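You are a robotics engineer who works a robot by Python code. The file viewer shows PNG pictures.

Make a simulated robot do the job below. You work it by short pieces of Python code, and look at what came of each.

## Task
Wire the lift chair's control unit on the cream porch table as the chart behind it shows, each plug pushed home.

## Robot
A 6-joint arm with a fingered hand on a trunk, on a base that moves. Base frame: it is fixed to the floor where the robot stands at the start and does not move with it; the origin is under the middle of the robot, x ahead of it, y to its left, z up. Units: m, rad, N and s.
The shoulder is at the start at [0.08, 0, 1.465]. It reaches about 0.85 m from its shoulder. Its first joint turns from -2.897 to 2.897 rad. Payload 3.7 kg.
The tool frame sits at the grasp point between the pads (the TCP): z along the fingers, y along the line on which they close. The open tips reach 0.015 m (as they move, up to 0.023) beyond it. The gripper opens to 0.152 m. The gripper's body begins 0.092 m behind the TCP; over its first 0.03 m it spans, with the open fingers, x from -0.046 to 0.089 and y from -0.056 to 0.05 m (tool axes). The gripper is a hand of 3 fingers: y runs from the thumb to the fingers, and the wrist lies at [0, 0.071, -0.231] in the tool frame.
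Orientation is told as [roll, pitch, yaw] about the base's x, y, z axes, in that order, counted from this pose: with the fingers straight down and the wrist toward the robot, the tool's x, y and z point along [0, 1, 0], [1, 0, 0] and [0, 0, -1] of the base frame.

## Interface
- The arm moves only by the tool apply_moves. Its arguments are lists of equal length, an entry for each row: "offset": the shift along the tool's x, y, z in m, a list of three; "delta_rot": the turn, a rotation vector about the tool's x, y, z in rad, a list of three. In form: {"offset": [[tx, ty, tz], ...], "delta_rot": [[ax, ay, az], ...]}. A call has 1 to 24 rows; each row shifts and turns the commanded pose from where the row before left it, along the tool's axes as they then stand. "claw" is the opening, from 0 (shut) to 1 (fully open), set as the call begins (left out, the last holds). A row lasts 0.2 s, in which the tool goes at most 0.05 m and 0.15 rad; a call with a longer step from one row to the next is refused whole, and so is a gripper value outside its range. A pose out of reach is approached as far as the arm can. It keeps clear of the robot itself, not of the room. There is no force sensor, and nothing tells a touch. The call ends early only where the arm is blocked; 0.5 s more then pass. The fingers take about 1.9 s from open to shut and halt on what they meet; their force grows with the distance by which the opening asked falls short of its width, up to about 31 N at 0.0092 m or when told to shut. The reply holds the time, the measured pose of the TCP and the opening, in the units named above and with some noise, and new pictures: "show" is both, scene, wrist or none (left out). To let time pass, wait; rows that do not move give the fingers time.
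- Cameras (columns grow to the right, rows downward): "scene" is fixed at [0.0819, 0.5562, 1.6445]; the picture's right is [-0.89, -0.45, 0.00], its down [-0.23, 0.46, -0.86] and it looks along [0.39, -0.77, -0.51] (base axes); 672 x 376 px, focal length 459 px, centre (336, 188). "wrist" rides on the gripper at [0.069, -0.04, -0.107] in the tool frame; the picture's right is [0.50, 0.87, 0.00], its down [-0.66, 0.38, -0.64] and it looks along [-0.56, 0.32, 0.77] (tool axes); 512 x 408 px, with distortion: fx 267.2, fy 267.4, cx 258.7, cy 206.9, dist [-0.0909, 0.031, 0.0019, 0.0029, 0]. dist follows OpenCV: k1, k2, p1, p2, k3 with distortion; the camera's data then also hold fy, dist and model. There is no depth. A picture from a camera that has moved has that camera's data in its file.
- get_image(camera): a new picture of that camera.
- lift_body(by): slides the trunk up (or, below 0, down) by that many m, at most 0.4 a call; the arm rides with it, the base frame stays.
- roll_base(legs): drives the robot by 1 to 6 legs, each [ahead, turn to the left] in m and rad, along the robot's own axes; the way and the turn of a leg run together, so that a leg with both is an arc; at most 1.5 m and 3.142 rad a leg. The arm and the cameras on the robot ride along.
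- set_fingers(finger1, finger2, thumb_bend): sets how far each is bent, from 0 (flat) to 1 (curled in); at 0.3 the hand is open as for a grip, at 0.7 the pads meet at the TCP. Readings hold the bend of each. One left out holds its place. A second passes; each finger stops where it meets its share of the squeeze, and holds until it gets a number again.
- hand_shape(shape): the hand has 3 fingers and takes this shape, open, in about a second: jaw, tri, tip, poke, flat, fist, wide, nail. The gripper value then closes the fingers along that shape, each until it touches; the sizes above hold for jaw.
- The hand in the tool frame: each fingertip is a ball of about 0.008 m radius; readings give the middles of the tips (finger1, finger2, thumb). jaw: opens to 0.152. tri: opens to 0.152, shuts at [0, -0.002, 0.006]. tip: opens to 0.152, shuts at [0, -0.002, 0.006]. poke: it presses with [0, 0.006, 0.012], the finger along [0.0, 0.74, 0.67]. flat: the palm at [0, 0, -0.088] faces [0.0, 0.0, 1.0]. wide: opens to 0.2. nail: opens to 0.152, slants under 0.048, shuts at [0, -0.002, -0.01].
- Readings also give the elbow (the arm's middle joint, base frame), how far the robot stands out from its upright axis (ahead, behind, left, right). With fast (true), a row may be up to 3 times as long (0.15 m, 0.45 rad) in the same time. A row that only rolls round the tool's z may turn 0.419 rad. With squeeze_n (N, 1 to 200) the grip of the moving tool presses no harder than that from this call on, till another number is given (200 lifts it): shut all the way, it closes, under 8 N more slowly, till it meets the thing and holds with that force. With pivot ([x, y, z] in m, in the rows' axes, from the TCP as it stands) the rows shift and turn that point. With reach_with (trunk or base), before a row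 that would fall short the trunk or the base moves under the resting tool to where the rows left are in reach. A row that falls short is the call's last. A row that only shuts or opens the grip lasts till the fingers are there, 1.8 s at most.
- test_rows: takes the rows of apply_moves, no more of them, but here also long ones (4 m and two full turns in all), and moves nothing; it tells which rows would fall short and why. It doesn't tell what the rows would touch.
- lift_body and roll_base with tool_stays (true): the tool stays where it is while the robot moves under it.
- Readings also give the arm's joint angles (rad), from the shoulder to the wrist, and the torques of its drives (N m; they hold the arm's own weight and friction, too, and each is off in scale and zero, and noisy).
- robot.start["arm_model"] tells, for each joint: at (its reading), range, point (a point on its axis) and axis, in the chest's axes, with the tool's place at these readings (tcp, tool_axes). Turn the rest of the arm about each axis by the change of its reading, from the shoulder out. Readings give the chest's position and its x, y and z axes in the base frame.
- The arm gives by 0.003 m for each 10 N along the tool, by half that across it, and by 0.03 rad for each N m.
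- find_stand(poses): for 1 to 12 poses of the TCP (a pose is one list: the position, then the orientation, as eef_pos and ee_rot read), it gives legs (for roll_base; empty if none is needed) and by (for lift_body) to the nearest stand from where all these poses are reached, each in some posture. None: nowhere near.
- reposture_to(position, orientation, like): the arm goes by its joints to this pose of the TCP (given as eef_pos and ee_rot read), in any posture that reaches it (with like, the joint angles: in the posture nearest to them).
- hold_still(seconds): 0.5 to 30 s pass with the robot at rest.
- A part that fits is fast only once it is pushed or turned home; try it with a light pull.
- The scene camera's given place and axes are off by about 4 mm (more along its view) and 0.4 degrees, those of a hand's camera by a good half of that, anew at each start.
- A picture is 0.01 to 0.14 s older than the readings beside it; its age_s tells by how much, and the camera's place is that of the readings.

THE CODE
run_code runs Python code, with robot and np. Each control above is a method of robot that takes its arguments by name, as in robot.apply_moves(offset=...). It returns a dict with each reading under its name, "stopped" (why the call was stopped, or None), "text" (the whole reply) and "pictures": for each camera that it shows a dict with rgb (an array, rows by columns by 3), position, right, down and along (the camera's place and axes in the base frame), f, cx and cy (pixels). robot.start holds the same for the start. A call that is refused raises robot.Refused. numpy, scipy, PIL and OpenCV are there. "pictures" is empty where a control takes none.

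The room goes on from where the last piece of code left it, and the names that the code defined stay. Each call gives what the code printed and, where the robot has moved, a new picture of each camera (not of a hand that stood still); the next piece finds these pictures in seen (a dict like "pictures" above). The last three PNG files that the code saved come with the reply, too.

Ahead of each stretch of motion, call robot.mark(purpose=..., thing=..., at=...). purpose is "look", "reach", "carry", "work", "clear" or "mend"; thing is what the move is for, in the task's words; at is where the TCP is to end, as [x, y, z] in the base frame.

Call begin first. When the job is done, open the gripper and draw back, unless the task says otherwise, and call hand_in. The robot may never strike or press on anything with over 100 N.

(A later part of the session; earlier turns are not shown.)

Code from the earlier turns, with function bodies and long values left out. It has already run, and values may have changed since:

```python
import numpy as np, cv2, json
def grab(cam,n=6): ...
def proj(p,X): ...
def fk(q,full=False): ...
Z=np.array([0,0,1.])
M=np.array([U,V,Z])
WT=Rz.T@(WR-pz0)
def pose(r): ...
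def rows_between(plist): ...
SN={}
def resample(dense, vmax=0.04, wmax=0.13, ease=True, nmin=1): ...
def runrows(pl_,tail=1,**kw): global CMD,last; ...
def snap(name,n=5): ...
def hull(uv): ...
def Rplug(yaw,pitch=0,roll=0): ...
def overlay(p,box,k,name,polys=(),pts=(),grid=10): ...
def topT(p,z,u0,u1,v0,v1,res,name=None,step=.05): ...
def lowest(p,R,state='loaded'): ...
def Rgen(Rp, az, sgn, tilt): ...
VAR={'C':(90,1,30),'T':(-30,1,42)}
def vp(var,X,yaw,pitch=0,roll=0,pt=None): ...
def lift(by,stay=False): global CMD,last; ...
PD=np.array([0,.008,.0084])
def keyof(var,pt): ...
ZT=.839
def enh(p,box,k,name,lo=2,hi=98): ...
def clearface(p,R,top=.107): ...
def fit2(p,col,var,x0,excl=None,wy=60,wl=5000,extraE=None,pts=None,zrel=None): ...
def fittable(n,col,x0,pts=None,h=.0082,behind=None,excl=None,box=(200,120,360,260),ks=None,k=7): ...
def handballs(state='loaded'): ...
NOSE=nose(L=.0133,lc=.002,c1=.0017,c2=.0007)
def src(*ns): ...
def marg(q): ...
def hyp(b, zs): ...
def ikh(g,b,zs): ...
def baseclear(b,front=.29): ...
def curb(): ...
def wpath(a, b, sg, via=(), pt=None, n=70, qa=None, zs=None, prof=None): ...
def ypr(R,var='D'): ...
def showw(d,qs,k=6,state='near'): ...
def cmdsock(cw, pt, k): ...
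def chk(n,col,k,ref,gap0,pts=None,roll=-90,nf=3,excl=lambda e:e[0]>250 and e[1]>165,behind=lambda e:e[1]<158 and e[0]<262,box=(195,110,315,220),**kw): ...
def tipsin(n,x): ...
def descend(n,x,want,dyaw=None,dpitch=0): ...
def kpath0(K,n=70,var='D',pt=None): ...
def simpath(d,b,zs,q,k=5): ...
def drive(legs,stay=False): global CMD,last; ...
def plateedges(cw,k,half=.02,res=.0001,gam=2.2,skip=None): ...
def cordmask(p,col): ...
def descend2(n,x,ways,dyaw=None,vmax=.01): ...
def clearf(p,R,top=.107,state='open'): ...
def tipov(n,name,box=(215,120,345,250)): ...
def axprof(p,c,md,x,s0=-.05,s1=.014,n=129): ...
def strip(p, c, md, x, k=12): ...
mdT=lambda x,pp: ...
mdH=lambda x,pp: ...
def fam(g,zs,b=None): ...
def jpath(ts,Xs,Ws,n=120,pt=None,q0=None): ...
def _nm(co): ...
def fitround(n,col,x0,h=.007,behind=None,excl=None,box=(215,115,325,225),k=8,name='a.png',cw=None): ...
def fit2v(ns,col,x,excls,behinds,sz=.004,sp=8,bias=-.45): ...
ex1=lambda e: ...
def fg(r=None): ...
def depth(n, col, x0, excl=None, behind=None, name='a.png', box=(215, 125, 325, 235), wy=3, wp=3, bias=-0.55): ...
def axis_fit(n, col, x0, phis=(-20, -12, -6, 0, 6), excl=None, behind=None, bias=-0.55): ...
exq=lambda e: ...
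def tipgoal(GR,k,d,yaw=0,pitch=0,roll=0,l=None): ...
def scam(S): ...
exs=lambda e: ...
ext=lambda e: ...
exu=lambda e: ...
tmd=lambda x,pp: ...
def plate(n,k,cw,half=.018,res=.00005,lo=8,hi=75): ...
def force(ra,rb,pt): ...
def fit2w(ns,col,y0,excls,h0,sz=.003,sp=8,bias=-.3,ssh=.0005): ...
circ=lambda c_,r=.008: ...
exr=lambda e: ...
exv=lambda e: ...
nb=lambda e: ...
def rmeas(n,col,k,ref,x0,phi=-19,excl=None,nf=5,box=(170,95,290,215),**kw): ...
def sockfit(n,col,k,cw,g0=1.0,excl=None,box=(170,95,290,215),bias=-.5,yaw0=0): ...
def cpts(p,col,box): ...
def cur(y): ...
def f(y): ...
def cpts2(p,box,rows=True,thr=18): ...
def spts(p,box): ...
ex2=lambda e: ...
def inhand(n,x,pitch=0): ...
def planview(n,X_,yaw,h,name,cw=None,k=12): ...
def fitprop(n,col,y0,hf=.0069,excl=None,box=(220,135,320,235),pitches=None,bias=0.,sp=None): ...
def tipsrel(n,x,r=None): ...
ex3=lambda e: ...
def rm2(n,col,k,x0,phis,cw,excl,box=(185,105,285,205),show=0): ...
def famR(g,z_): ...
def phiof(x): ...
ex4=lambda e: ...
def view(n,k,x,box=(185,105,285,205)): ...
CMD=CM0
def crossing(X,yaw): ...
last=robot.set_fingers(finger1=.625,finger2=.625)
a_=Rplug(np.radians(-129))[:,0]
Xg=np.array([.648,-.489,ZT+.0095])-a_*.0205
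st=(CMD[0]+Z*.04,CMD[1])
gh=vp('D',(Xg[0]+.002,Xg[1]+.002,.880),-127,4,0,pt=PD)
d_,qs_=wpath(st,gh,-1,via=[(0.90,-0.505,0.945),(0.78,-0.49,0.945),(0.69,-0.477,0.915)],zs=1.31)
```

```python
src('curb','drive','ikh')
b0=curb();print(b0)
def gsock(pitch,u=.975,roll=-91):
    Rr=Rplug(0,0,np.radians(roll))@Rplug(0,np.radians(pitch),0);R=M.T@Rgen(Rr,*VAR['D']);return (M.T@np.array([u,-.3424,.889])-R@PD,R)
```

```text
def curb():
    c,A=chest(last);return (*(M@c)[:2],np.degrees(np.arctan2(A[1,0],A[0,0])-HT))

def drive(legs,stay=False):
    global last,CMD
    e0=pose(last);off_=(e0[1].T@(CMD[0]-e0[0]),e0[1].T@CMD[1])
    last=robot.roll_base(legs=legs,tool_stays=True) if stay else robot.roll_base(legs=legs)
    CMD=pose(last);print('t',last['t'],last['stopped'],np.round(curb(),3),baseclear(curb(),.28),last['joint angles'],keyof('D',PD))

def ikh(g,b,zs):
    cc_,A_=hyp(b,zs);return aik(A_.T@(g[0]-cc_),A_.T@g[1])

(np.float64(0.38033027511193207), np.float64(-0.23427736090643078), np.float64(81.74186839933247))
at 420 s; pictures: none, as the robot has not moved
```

```python
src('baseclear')
def famRb(g,z_,b):
    o=[(min(marg(q),q[3]-.3),q) for q in ikh(g,b,z_) if q[4]+q[6]<0]
    if not o: return '     --     '
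    m,q=max(o,key=lambda t:t[0]);return f'{m:5.2f}({q[5]:5.2f})'
gp=vp('D',Xg,-129,4,0,pt=PD)
for s in(0,.06,.12,.18,.24):
    b=(b0[0]+s*np.cos(np.radians(b0[2])),b0[1]+s*np.sin(np.radians(b0[2])),b0[2]);print('s',s,np.round(b,3),baseclear(b,.28))
    for z_ in(1.15,1.19,1.23,1.27,1.31):
        print('  ',z_,'pick',famRb(gp,z_,b),'sock',[famRb(gsock(p_),z_,b) for p_ in(-5,0,5,10,15)])
```

```text
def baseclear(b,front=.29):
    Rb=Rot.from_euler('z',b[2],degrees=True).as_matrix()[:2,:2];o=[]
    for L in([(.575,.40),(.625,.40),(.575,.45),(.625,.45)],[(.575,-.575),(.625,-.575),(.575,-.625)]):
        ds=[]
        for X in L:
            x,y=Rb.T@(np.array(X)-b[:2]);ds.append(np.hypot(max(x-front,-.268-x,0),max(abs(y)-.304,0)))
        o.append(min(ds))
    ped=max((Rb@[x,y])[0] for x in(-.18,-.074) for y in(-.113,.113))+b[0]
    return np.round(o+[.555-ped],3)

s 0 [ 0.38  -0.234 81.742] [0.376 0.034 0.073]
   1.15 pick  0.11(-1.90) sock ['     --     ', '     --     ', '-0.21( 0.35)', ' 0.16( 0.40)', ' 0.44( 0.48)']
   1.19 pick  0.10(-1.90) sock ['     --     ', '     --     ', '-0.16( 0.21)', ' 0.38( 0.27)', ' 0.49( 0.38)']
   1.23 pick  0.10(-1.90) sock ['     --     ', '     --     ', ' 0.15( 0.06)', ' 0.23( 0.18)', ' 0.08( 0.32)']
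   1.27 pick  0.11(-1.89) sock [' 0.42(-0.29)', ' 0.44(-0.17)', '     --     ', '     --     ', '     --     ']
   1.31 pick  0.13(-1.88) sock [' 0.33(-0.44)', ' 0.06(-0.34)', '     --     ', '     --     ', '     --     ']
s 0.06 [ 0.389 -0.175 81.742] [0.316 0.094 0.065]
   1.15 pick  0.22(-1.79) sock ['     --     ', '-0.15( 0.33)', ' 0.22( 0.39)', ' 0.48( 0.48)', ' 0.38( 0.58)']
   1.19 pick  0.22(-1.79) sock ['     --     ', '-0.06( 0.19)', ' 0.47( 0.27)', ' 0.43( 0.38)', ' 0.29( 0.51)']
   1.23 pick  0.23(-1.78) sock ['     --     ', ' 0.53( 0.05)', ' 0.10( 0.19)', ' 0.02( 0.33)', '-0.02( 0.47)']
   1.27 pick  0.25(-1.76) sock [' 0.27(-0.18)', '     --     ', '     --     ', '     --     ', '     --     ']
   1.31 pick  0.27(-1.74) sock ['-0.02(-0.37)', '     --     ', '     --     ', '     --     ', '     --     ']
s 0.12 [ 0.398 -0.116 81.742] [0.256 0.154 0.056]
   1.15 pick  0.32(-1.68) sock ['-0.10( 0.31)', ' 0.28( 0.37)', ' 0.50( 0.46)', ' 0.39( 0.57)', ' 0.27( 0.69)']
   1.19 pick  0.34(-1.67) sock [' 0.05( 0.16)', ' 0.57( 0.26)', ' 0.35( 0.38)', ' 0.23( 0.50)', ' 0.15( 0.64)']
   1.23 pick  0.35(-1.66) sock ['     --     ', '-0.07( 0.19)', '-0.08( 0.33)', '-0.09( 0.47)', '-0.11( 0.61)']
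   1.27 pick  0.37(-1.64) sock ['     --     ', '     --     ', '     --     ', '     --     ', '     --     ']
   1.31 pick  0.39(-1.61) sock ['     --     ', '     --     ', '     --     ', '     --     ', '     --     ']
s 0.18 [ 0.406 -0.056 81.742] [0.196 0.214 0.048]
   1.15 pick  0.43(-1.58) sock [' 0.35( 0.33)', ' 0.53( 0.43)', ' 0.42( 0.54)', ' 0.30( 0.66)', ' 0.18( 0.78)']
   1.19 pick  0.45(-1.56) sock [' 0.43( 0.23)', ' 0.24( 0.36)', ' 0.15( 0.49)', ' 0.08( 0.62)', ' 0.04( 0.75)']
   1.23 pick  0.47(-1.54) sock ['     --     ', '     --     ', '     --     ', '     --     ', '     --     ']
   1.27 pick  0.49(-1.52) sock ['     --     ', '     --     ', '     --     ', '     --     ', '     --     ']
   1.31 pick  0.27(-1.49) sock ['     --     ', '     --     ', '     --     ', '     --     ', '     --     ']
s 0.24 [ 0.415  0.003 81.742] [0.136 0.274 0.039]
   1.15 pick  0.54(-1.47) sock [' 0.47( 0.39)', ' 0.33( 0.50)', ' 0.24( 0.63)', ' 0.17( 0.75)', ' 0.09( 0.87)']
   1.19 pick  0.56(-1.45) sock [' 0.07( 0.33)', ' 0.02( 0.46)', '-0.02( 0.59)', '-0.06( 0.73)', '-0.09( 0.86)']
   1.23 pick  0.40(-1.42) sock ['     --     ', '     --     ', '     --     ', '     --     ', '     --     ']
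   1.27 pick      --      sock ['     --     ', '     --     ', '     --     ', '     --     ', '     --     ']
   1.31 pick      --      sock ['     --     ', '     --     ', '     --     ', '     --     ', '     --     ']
at 420 s; pictures: none, as the robot has not moved
```

```python
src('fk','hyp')
def armpts(q,b,z_):
    cc_,A_=hyp(b,z_);p,R,pts,axs=fk(q,True);return [M@(cc_+A_@x_) for x_ in pts]
for s,z_ in((0,1.27),(0,1.23),(0,1.19),(.06,1.19),(.06,1.21),(.12,1.15),(.12,1.19)):
    b=(b0[0]+s*np.cos(np.radians(b0[2])),b0[1]+s*np.sin(np.radians(b0[2])),b0[2])
    for q in ikh(gsock(5 if z_<1.27 else 0),b,z_):
        if q[4]+q[6]<0:
            P_=armpts(q,b,z_);print(s,z_,np.round(q[[0,1,3,4,5,6]],2),'elbow',np.round(P_[3],3),'wrist',np.round(P_[5],3))
for k in SN:
    r=SN[k].get('r')
    if r and 'eef_pos' in r:
        p,R=pose(r);y=ypr(R)
        if abs(y[2])>60: print(k,r['t'],np.round(M@(p+R@PD),3),y,np.round(np.array(r['joint angles'])[[0,1,3,4,5,6]],2),np.round(M@np.array(r['chest position']),2),np.round(M@np.array(r['elbow']),3))
```

```text
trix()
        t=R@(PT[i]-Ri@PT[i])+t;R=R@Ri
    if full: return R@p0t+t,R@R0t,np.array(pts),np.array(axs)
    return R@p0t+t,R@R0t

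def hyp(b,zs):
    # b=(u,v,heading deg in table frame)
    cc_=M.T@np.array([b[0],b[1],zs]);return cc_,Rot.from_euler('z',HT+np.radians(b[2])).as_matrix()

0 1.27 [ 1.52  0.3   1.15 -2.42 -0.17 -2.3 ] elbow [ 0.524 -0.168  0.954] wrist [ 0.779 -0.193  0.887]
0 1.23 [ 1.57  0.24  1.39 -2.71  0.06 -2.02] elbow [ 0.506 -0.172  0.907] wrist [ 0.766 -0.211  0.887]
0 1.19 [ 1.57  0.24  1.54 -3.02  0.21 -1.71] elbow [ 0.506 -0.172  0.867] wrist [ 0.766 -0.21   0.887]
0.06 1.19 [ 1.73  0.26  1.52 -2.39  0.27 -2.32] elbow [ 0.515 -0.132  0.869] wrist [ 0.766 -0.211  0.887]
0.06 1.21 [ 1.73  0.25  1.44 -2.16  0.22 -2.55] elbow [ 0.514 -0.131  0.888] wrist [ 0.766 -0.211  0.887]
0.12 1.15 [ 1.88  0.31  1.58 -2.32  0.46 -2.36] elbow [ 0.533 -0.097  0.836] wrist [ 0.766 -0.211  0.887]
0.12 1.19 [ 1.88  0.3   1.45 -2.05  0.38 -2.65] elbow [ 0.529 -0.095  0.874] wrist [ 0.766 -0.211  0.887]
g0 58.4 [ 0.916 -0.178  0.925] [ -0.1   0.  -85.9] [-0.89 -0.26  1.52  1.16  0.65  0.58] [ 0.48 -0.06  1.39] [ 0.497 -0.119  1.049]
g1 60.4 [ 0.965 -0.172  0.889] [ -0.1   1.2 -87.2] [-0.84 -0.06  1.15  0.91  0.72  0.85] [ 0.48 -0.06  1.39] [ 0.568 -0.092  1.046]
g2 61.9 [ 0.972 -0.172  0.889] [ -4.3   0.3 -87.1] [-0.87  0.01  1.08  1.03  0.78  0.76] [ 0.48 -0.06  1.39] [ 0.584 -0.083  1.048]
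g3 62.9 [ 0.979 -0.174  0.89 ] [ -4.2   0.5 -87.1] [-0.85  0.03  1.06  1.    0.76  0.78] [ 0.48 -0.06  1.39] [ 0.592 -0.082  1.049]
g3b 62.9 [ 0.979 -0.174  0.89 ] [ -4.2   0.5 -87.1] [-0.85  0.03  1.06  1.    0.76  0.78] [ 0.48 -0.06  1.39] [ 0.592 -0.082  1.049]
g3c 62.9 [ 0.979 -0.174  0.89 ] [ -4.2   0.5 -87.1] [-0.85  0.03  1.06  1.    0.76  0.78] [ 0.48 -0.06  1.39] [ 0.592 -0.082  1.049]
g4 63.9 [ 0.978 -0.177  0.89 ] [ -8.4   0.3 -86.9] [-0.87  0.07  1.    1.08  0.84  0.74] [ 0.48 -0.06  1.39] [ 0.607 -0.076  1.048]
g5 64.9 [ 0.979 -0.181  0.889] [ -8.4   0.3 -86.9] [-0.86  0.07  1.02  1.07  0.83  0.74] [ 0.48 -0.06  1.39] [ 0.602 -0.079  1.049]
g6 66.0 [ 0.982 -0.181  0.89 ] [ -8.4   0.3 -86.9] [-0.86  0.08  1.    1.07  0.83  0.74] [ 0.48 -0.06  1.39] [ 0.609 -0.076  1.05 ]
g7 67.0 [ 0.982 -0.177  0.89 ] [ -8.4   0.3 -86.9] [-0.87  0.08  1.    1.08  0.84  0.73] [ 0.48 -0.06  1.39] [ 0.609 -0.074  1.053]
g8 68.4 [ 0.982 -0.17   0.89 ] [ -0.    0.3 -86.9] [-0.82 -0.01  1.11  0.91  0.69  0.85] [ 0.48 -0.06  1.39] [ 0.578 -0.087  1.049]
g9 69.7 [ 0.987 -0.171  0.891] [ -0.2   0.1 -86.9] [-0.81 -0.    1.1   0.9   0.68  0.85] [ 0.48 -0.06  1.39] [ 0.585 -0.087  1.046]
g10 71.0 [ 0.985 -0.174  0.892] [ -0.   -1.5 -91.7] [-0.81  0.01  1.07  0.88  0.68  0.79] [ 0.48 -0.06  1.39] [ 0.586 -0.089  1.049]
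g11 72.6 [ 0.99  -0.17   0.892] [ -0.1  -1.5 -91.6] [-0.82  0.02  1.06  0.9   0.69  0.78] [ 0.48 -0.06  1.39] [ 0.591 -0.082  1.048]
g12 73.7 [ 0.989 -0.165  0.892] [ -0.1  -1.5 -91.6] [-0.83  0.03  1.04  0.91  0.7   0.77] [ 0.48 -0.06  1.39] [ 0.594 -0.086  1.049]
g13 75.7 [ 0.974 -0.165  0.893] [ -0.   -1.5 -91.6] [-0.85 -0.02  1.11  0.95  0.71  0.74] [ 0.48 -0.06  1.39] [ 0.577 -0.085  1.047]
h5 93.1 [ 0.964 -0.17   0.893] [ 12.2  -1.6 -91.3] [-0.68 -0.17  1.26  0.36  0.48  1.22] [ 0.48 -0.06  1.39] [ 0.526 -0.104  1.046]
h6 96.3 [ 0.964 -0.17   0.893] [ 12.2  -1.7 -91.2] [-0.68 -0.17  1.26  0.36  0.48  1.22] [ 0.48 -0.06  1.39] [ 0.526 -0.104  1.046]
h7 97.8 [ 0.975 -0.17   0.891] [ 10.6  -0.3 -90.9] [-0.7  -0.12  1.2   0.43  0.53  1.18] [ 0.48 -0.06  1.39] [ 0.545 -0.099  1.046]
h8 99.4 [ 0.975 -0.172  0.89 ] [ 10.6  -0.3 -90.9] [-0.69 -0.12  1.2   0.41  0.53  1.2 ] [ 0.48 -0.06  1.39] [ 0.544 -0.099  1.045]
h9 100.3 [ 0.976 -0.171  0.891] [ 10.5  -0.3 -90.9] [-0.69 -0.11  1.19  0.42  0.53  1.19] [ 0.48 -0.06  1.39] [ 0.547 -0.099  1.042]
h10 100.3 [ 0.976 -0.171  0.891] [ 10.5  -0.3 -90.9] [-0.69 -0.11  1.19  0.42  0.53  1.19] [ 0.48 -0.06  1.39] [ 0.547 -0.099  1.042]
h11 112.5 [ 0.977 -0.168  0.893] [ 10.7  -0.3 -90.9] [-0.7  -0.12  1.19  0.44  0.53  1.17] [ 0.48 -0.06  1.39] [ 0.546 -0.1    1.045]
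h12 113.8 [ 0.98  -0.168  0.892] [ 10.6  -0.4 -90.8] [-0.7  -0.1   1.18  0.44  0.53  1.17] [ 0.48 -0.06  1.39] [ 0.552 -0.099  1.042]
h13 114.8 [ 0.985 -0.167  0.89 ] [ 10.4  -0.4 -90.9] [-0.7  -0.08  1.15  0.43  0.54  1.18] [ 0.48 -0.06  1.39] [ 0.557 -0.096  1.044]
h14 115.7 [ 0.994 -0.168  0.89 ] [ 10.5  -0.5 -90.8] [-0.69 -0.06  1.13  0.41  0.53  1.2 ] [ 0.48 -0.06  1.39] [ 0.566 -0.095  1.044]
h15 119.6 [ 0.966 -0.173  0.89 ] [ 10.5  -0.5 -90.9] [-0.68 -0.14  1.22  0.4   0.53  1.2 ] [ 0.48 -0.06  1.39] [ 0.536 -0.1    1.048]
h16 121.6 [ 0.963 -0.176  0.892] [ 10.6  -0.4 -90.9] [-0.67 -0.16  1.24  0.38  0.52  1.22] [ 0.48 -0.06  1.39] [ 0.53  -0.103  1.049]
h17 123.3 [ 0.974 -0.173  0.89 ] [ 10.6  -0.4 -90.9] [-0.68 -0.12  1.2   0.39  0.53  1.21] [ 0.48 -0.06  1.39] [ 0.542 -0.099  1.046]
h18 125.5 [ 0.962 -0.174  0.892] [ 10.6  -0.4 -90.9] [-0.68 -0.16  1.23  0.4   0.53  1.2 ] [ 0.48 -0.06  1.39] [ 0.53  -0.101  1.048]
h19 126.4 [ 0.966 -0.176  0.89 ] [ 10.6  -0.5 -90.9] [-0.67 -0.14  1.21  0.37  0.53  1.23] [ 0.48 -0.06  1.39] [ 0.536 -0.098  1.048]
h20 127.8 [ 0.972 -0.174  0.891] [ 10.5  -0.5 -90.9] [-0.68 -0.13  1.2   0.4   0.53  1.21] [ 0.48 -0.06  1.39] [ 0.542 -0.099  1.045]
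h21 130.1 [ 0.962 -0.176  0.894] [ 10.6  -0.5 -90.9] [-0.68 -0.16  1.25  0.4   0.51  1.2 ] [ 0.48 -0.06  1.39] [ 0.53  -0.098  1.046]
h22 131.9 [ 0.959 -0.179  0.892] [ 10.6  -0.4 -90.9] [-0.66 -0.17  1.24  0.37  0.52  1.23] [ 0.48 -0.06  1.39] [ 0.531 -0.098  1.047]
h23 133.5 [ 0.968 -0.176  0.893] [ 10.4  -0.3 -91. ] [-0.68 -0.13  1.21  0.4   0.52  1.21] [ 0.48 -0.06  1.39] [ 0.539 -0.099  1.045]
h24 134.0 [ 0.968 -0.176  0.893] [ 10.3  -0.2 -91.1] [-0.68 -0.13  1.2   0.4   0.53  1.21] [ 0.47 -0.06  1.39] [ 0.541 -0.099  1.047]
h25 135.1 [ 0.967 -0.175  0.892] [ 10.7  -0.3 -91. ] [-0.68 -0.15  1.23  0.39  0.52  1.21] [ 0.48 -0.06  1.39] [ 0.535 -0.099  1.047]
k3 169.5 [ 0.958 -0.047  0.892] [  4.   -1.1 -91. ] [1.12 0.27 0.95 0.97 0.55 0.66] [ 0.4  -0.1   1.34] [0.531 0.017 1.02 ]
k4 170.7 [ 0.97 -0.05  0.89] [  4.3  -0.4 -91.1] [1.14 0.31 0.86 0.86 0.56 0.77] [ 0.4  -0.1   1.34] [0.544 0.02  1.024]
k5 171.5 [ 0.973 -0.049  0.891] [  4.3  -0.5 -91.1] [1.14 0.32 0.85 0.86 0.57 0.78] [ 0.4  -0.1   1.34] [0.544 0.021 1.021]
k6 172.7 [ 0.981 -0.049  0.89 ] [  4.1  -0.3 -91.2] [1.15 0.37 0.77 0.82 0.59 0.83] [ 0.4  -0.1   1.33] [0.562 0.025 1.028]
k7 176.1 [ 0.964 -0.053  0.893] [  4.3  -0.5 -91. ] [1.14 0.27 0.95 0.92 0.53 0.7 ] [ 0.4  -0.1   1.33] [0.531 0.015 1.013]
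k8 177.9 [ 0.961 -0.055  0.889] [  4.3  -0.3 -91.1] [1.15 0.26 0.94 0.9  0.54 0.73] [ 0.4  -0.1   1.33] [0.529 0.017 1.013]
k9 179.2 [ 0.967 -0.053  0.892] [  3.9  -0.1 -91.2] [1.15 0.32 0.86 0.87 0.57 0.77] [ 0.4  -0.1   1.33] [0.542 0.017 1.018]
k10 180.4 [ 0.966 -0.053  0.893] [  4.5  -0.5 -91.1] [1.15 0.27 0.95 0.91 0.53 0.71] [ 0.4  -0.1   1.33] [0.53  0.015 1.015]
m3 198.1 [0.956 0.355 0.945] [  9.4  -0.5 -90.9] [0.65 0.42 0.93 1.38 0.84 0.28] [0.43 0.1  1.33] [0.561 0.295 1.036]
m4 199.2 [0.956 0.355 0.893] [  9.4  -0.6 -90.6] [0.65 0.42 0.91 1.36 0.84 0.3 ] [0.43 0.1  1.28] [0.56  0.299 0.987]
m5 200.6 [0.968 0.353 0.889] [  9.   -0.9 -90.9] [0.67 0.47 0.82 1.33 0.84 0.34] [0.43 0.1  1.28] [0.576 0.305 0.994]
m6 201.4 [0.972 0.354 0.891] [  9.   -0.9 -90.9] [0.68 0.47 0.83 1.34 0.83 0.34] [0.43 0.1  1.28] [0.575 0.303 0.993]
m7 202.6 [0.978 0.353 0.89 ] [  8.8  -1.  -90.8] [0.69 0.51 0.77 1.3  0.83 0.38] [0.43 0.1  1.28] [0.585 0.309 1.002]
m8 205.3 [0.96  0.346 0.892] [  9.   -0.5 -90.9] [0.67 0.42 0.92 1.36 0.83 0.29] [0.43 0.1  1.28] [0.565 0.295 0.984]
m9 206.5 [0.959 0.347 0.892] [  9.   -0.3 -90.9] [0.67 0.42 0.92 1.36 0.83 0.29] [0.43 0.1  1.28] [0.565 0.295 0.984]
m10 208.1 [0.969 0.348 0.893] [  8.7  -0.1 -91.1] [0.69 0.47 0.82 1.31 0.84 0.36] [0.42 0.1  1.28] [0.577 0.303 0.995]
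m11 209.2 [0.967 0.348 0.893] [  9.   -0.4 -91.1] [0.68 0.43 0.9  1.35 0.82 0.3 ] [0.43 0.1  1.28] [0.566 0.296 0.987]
at 420 s; pictures: none, as the robot has not moved
```

```python
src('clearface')
def clrplug(g,state='loaded'):
    o={}
    segs={'plug':(np.array([[1.004,0,0],[.977,0,0]])+[0,-.1717,.8893],.009),'relief':(np.array([[.977,0,0],[.962,0,0]])+[0,-.1717,.8893],.004)}
    for nm,(S_,rr) in segs.items():
        P_=S_[0]+np.linspace(0,1,8)[:,None]*(S_[1]-S_[0])
        for c_1,r_1,tag in handballs(state):
            X=M@(g[0]+g[1]@c_1);o[nm]=min(o.get(nm,9),np.linalg.norm(P_-X,axis=1).min()-r_1-rr)
    return {k:round(v*1e3) for k,v in o.items()}
for z_ in(1.255,1.27,1.285,1.30):
    for p_ in(-12,-9,-6,-3,0,2):
        print(z_,p_,[famRb(gsock(p_,u),z_,b0) for u in(.955,.97,.982)])
for p_ in(-12,-9,-6,-3,0,5):
    g=gsock(p_,.979);print(p_,clrplug(g),clearface(*g),{k:round(v*1e3) for k,v in lowest(*g).items()},np.round(M@(g[0]+g[1]@np.array([0,0,-.11])),3),np.round(M@(g[0]+g[1]@WT),3))
```

```text
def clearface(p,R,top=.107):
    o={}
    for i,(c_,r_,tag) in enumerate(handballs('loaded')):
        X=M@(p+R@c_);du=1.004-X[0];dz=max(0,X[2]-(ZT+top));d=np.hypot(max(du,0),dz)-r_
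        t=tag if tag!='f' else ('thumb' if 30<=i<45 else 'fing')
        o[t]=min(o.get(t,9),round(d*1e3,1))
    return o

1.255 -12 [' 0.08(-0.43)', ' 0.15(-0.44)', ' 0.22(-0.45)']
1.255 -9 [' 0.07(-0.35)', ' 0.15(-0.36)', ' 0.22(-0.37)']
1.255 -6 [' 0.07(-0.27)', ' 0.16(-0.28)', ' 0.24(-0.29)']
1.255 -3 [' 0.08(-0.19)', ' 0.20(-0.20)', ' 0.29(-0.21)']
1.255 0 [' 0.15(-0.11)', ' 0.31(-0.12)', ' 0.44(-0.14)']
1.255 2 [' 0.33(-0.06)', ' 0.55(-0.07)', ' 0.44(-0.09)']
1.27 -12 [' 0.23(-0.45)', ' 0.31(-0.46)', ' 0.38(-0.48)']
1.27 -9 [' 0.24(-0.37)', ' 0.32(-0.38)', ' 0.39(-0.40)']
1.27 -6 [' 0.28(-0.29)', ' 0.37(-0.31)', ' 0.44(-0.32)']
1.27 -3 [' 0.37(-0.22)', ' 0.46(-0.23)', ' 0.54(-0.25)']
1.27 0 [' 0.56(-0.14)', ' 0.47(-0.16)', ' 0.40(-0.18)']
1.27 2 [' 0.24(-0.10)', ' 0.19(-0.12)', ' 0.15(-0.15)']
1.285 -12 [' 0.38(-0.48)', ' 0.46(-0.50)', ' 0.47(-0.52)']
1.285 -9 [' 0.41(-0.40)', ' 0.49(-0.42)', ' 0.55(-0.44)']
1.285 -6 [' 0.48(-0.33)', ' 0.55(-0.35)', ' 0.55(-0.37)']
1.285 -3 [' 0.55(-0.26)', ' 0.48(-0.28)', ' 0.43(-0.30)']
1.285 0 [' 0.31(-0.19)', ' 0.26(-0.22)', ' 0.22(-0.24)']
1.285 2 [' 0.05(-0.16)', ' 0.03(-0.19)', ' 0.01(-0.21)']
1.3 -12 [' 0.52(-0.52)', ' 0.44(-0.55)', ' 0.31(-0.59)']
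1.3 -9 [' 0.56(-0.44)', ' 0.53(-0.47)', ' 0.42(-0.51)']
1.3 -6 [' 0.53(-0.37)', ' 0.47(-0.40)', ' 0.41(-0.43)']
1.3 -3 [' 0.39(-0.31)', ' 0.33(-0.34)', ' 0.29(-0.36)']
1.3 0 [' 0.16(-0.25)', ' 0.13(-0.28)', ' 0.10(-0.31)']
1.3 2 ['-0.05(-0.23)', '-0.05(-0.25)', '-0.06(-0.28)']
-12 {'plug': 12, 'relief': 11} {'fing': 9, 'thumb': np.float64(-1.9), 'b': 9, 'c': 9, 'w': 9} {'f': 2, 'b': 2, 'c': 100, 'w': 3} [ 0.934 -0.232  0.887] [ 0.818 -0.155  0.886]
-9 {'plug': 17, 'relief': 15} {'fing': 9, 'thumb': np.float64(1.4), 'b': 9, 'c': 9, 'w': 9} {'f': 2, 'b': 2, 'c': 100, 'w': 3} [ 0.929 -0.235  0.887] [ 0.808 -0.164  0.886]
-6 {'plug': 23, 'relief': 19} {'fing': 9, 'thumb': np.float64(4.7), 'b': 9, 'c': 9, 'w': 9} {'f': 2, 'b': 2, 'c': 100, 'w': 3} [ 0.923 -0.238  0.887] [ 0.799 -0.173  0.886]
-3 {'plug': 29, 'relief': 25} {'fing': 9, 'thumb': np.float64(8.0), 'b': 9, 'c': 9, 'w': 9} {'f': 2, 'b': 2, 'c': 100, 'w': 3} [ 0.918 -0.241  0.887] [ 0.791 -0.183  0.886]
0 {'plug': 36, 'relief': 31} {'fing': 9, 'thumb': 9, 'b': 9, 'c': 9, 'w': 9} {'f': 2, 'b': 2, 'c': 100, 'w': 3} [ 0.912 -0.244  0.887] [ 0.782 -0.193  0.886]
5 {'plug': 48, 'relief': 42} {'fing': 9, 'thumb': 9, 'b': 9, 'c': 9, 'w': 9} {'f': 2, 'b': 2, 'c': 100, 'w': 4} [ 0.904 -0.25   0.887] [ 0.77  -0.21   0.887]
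at 420 s; pictures: none, as the robot has not moved
```

```python
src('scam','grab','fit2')
ps=grab('scene',4)
im=topT(scam(ps) if 'scam' in globals() else ps,ZT+.002,.55,1.06,-.62,.1,.0008,'a.png')
enh(ps,(200,130,400,260),5,'b.png')
```

```text
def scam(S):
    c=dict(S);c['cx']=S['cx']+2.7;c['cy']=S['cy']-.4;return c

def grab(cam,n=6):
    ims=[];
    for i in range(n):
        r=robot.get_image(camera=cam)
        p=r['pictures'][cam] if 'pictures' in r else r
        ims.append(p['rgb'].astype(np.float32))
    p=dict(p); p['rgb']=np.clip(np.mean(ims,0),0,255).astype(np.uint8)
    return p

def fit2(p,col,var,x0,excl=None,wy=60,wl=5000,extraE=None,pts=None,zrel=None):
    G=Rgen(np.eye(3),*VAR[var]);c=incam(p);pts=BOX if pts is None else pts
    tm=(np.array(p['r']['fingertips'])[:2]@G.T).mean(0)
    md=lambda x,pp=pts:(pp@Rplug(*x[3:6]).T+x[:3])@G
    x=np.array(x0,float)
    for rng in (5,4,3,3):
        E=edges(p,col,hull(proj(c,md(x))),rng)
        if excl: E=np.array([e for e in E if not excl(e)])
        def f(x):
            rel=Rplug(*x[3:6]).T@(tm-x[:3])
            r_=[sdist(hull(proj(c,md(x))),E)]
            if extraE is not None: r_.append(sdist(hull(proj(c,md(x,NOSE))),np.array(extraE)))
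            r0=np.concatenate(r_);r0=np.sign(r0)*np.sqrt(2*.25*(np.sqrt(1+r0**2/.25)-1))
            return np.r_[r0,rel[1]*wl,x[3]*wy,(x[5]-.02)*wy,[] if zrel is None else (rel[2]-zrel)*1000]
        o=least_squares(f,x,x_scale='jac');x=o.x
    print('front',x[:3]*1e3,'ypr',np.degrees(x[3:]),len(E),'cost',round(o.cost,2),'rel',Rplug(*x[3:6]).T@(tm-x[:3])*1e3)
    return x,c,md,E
at 420 s; pictures: a.png, b.png
```

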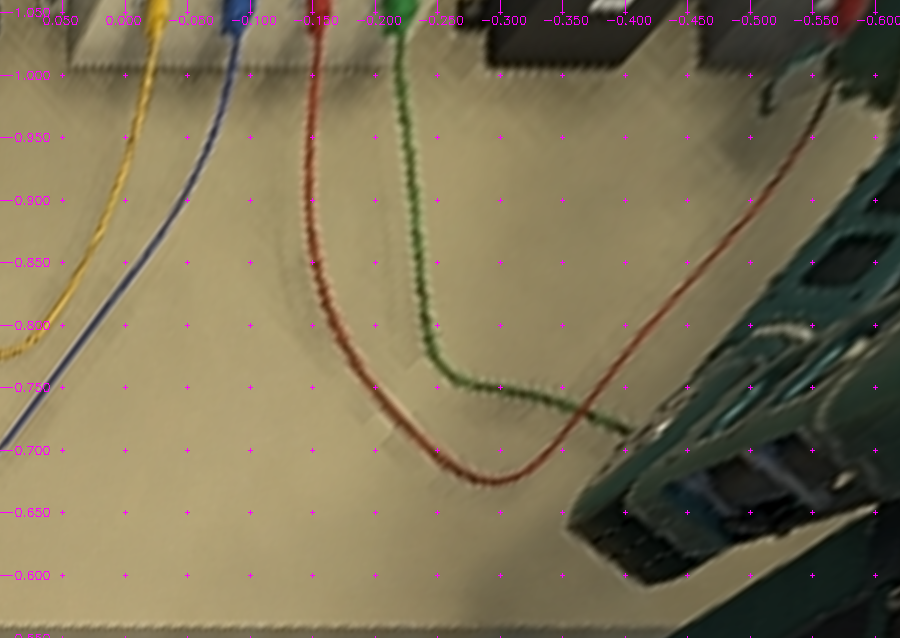

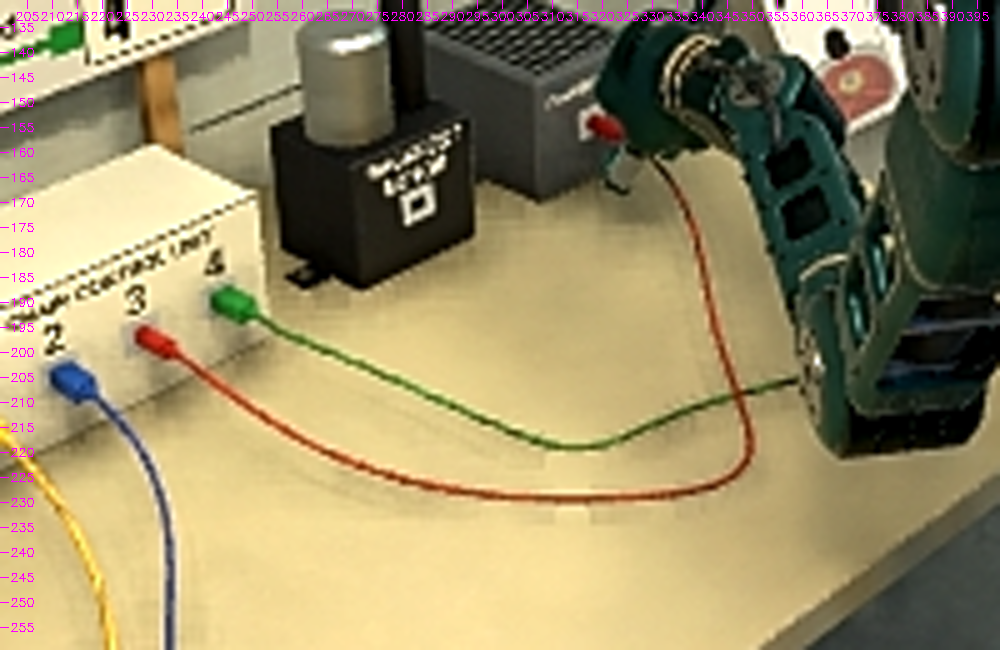

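```python
def gsock2(dy,pitch,u=.975,roll=-90,dr=0):
    Rr=Rplug(0,0,np.radians(roll))@Rplug(np.radians(dy),np.radians(pitch),np.radians(dr));R=M.T@Rgen(Rr,*VAR['D']);return (M.T@np.array([u,-.3424,.8895])-R@PD,R)
for z_ in(1.28,1.30,1.32,1.34):
    for dy in(0,3,5):
        print(z_,dy,[famRb(gsock2(dy,p_,u),z_,b0) for p_ in(-7,-4,-1) for u in(.955,.982)])
for dy in(0,3,5):
    g=gsock2(dy,-4,.979);print(dy,ypr(g[1]),clrplug(g),clearface(*g),{k:round(v*1e3) for k,v in lowest(*g).items()})
for z_ in(1.29,1.30,1.31):
    g=vp('D',Xg,-124,-4,0,pt=PD);print(fam(g,z_),{k:round(v*1e3) for k,v in lowest(*g).items()})
```

```text
1.28 0 [' 0.35(-0.33)', ' 0.50(-0.36)', ' 0.44(-0.25)', ' 0.58(-0.29)', ' 0.54(-0.18)', ' 0.40(-0.22)']
1.28 3 [' 0.06(-0.30)', ' 0.25(-0.32)', ' 0.06(-0.22)', ' 0.28(-0.24)', ' 0.08(-0.14)', ' 0.36(-0.16)']
1.28 5 ['     --     ', ' 0.05(-0.30)', '     --     ', ' 0.01(-0.22)', '     --     ', '-0.04(-0.14)']
1.3 0 [' 0.58(-0.38)', ' 0.48(-0.43)', ' 0.48(-0.31)', ' 0.37(-0.37)', ' 0.28(-0.25)', ' 0.20(-0.31)']
1.3 3 [' 0.34(-0.33)', ' 0.51(-0.37)', ' 0.42(-0.25)', ' 0.58(-0.29)', ' 0.58(-0.18)', ' 0.41(-0.22)']
1.3 5 [' 0.16(-0.31)', ' 0.35(-0.33)', ' 0.17(-0.23)', ' 0.39(-0.25)', ' 0.24(-0.15)', ' 0.50(-0.18)']
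1.32 0 [' 0.44(-0.46)', ' 0.30(-0.54)', ' 0.31(-0.39)', ' 0.22(-0.47)', ' 0.13(-0.34)', ' 0.08(-0.41)']
1.32 3 [' 0.59(-0.38)', ' 0.41(-0.45)', ' 0.49(-0.31)', ' 0.36(-0.37)', ' 0.29(-0.25)', ' 0.20(-0.31)']
1.32 5 [' 0.43(-0.35)', ' 0.46(-0.40)', ' 0.51(-0.27)', ' 0.49(-0.32)', ' 0.47(-0.20)', ' 0.32(-0.25)']
1.34 0 [' 0.29(-0.56)', '     --     ', ' 0.18(-0.50)', ' 0.05(-0.67)', ' 0.03(-0.45)', '-0.02(-0.57)']
1.34 3 [' 0.42(-0.47)', ' 0.10(-0.61)', ' 0.30(-0.40)', ' 0.19(-0.50)', ' 0.13(-0.34)', ' 0.06(-0.43)']
1.34 5 [' 0.51(-0.41)', ' 0.22(-0.51)', ' 0.41(-0.34)', ' 0.28(-0.43)', ' 0.23(-0.28)', ' 0.13(-0.36)']
0 [ -4.  -0. -90.] {'plug': 27, 'relief': 23} {'fing': 9, 'thumb': np.float64(6.9), 'b': 9, 'c': 9, 'w': 9} {'f': 3, 'b': 5, 'c': 103, 'w': 7}
3 [ -4.   -3.  -90.2] {'plug': 27, 'relief': 23} {'fing': 9, 'thumb': np.float64(6.9), 'b': 9, 'c': 9, 'w': 9} {'f': 5, 'b': 8, 'c': 104, 'w': 16}
5 [ -4.   -5.  -90.3] {'plug': 27, 'relief': 23} {'fing': 9, 'thumb': np.float64(6.9), 'b': 9, 'c': 9, 'w': 9} {'f': 6, 'b': 10, 'c': 105, 'w': 19}
['L+-0.85 [1.84 0.34 1.49 1.8  1.81 1.37]', 'R- 0.20 [ 1.84  0.34  1.49 -1.34 -1.81 -1.77]'] {'f': 1, 'b': 74, 'c': 117, 'w': 99}
['L+-0.84 [1.84 0.33 1.46 1.81 1.8  1.4 ]', 'R- 0.21 [ 1.84  0.33  1.46 -1.33 -1.8  -1.74]'] {'f': 1, 'b': 74, 'c': 117, 'w': 99}
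['L+-0.83 [1.84 0.33 1.42 1.82 1.79 1.44]', 'R- 0.22 [ 1.84  0.33  1.42 -1.32 -1.79 -1.7 ]'] {'f': 1, 'b': 74, 'c': 117, 'w': 99}
at 420 s; pictures: none, as the robot has not moved
```

```python
gh=vp('D',(Xg[0]+.002,Xg[1]+.002,.878),-124,-4,0,pt=PD)
robot.mark(purpose='clear',thing="red plug in the TRANSFORMER socket",at=[float(v) for v in CMD[0]+Z*.035])
lift(.035);zs=last['chest position'][2]
d_,qs_=wpath(CMD,gh,-1,via=[(0.90,-0.505,0.94),(0.78,-0.49,0.94),(0.69,-0.477,0.912)])
showw(d_,qs_,10,'open')
pl=resample(d_,.036,.135)
o,ro=rows_between(pl);print(len(o));tr_=robot.test_rows(offset=o[:24],delta_rot=ro[:24])['text'];print(tr_[:300])
if tr_.startswith('every'):
    robot.mark(purpose='reach',thing="green lead's free plug",at=[float(v) for v in gh[0]])
    runrows(pl,tail=1,squeeze_n=200);fg()
    n='b0';snap(n)
    xg0=fittable(n,'g',(.648,-.489,-129),excl=lambda e:False,box=(170,100,350,280),k=5)
```

```text
trunk [-0.664, 0.176] [0.3055, -0.3257, 1.3037] None err [ 0.6 -1.9 -0.6]
margin 0.18
[ 2.07  0.49  1.29 -2.15  0.51 -1.3 ] [ 0.959 -0.509  0.924] [ -8.9   7.  -19.2] {'f': 62, 'b': 121, 'c': 201, 'w': 150}
[ 2.03  0.28  1.5  -2.03  0.17 -1.38] [ 0.914 -0.506  0.939] [-22.1  19.4 -17.6] {'f': 75, 'b': 119, 'c': 202, 'w': 125}
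[ 1.95  0.16  1.6  -1.92 -0.17 -1.45] [ 0.868 -0.502  0.94 ] [-37.2  25.7 -11.9] {'f': 78, 'b': 115, 'c': 190, 'w': 104}
[ 1.86  0.08  1.68 -1.8  -0.51 -1.53] [ 0.822 -0.496  0.94 ] [-53.7  27.7  -4.3] {'f': 82, 'b': 117, 'c': 180, 'w': 98}
[ 1.78  0.05  1.75 -1.69 -0.85 -1.6 ] [ 0.776 -0.489  0.94 ] [-71.   25.5   3.9] {'f': 83, 'b': 120, 'c': 174, 'w': 107}
[ 1.73  0.07  1.8  -1.57 -1.18 -1.68] [ 0.729 -0.483  0.93 ] [-88.3  18.2   9.9] {'f': 71, 'b': 119, 'c': 166, 'w': 126}
[ 1.75  0.16  1.78 -1.46 -1.52 -1.76] [ 0.689 -0.477  0.911] [-105.8    6.7   10.8] {'f': 55, 'b': 116, 'c': 157, 'w': 143}
[ 1.83  0.35  1.53 -1.35 -1.83 -1.83] [ 0.663 -0.471  0.878] [-124.   -4.    0.] {'f': 29, 'b': 103, 'c': 147, 'w': 129}
18
every row is in reach
fingertips at the last pose, as now bent (base frame): [[0.505, -0.614, 0.877], [0.532, -0.643, 0.877], [0.55, -0.602, 0.904]]
t 425.1 err mm(uvz) [ 1.7 -2.5 -1.2] rot deg [-0.11 -0.1  -0.14] q [1.84, 0.353, 0.0, 1.52, -1.351, -1.82, -1.815]
t 425.1 [0.62, 0.62, 1.0] [ 20.5  11.6   6.3 -19.9  11.5   5.3] gap 40.4 h [37.4 38.4] err [ 1.7 -2.5 -1.2] [-0.48, 10.59, -1.88, 6.38, -1.1, 0.13, -0.05]
front [ 0.648 -0.486  0.848] yaw -132.0 64 0.13
tips in plug frame [[-20.5, -17.5, 27.9], [-26.5, 22.4, 28.9], [-63.2, -3.5, 54.9]]
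at 425 s; pictures: scene, wrist, a.png
```

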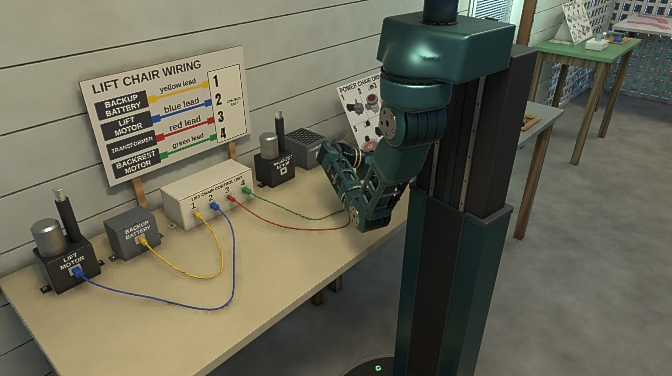

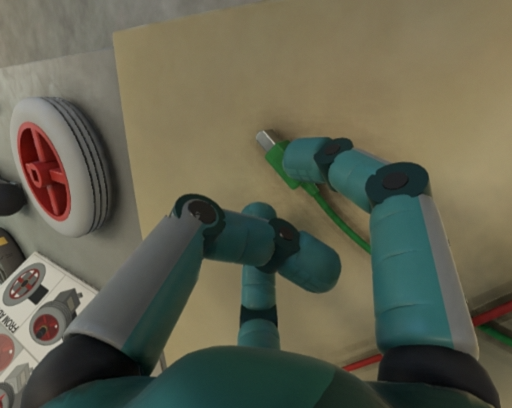

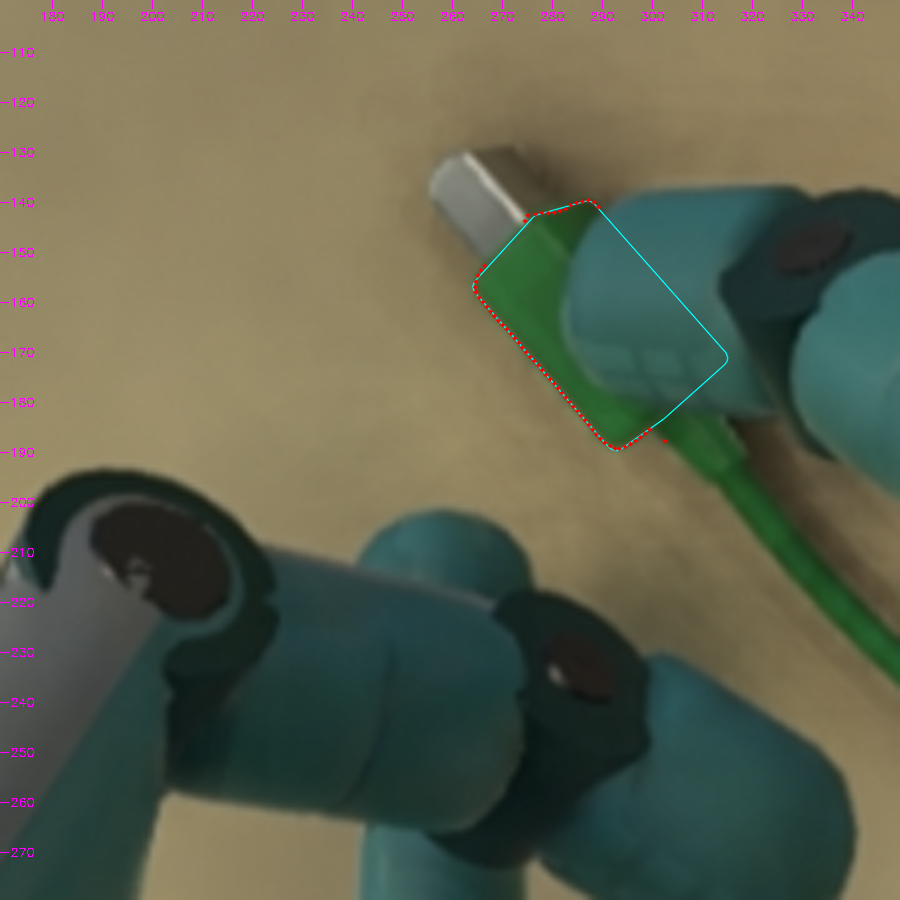

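```python
descend('b0',xg0,(-20.5,0,3),dyaw=-3);fg()
n='b1';snap(n)
xg1=fittable(n,'g',(xg0[0],xg0[1],-131),excl=lambda e:e[0]>272 and e[1]>168,box=(200,110,330,240),k=7);print(keyof('D',PD))
```

```text
move [ -3.858  -0.595 -25.446] err now [ 1.675 -2.489 -1.237]
t 426.3 err mm(uvz) [ 0.3 -3.4 -0.8] rot deg [-0.07 -0.13 -0.12] q [1.854, 0.363, 0.0, 1.403, -1.333, -1.834, -1.702]
t 426.3 [0.62, 0.62, 1.0] [ 20.5  11.6   6.3 -19.9  11.5   5.3] gap 40.4 h [11.8 12.8] err [ 0.3 -3.4 -0.8] [-0.38, 11.23, -1.97, 6.35, -1.15, 0.1, -0.04]
front [ 0.649 -0.488  0.848] yaw -132.3 59 0.15
tips in plug frame [[-17.5, -20.7, 3.0], [-21.6, 19.5, 3.9], [-60.3, -3.9, 30.7]]
[   0.66    -0.473    0.852 -127.      -4.       0.   ]
at 426 s; pictures: scene, wrist, a.png
```

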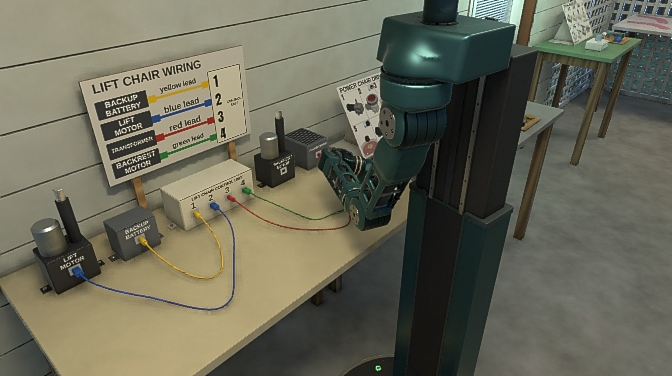

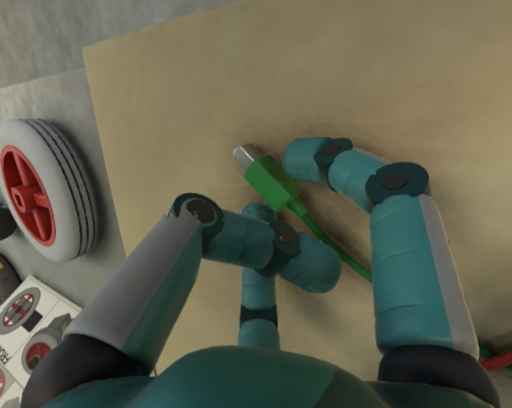

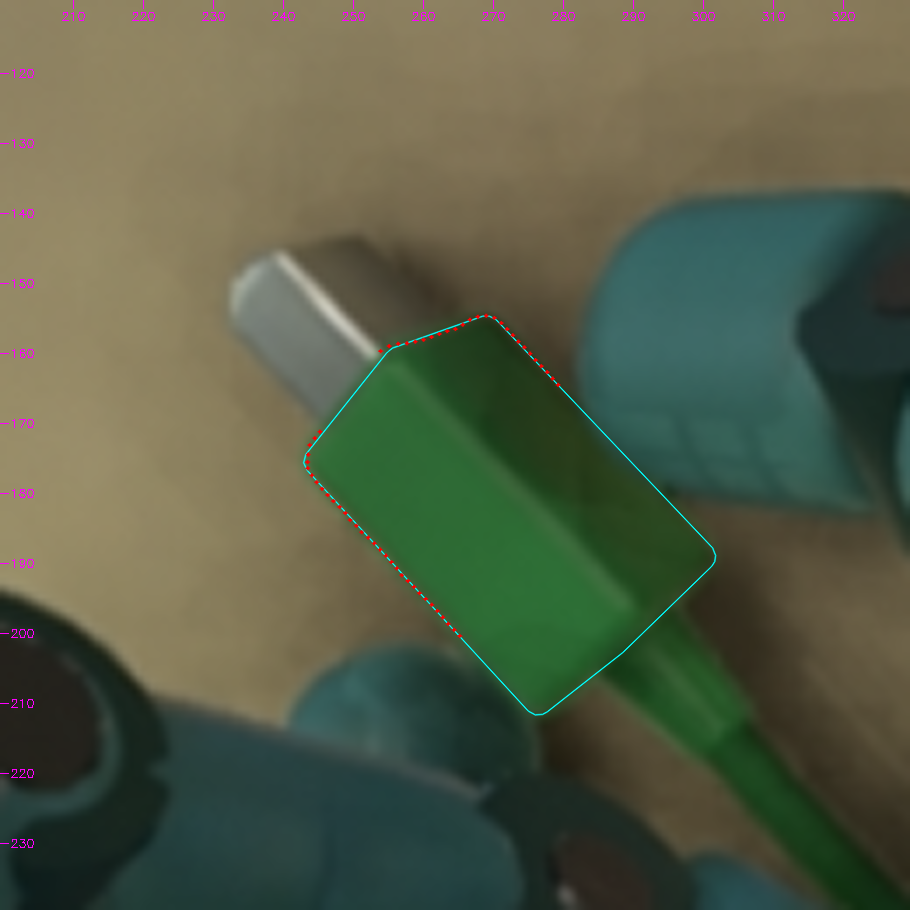

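```python
last=robot.set_fingers(finger1=.72,finger2=.72);fg()
n='b2';snap(n)
xg2=fittable(n,'g',(xg1[0],xg1[1],-131),excl=lambda e:(e[0]>262 and e[1]>152) or e[1]>186,box=(200,110,330,240),k=7)
xf=inhand(n,xg2,0);print(xf[:3]*1e3,np.degrees(xf[3:]))
SN[n]['behind']=lambda e:(e[1]>183 and e[0]<280)
x_,c_,md_,E_=fit2(SN[n],'g','D',xf,wy=20,wl=2000)
overlay(SN[n],(205,115,315,220),9,'c.png',[hull(proj(c_,md_(x_))),hull(proj(c_,md_(x_,NOSE)))],list(E_))
```

```text
t 427.2 [0.66, 0.66, 1.0] [ 11.7   6.9   8.3 -12.5   7.1   8.4] gap 24.2 h [12.9 12.8] err [-1.  -3.3 -0.7] [-0.3, 10.68, -1.87, 5.93, -1.07, -0.01, -0.04]
front [ 0.649 -0.491  0.847] yaw -130.6 29 0.15
tips in plug frame [[-15.7, -13.1, 4.9], [-17.3, 11.1, 4.8], [-62.0, -4.2, 31.0]]
[ 16.423   0.387 -14.581] [-3.525  3.985  0.   ]
front [ 15.567  -0.343 -13.22 ] ypr [-1.363  2.671  0.006] 73 cost 3.54 rel [-15.829   0.364   3.072]
at 427 s; pictures: scene, wrist, a.png, c.png
```

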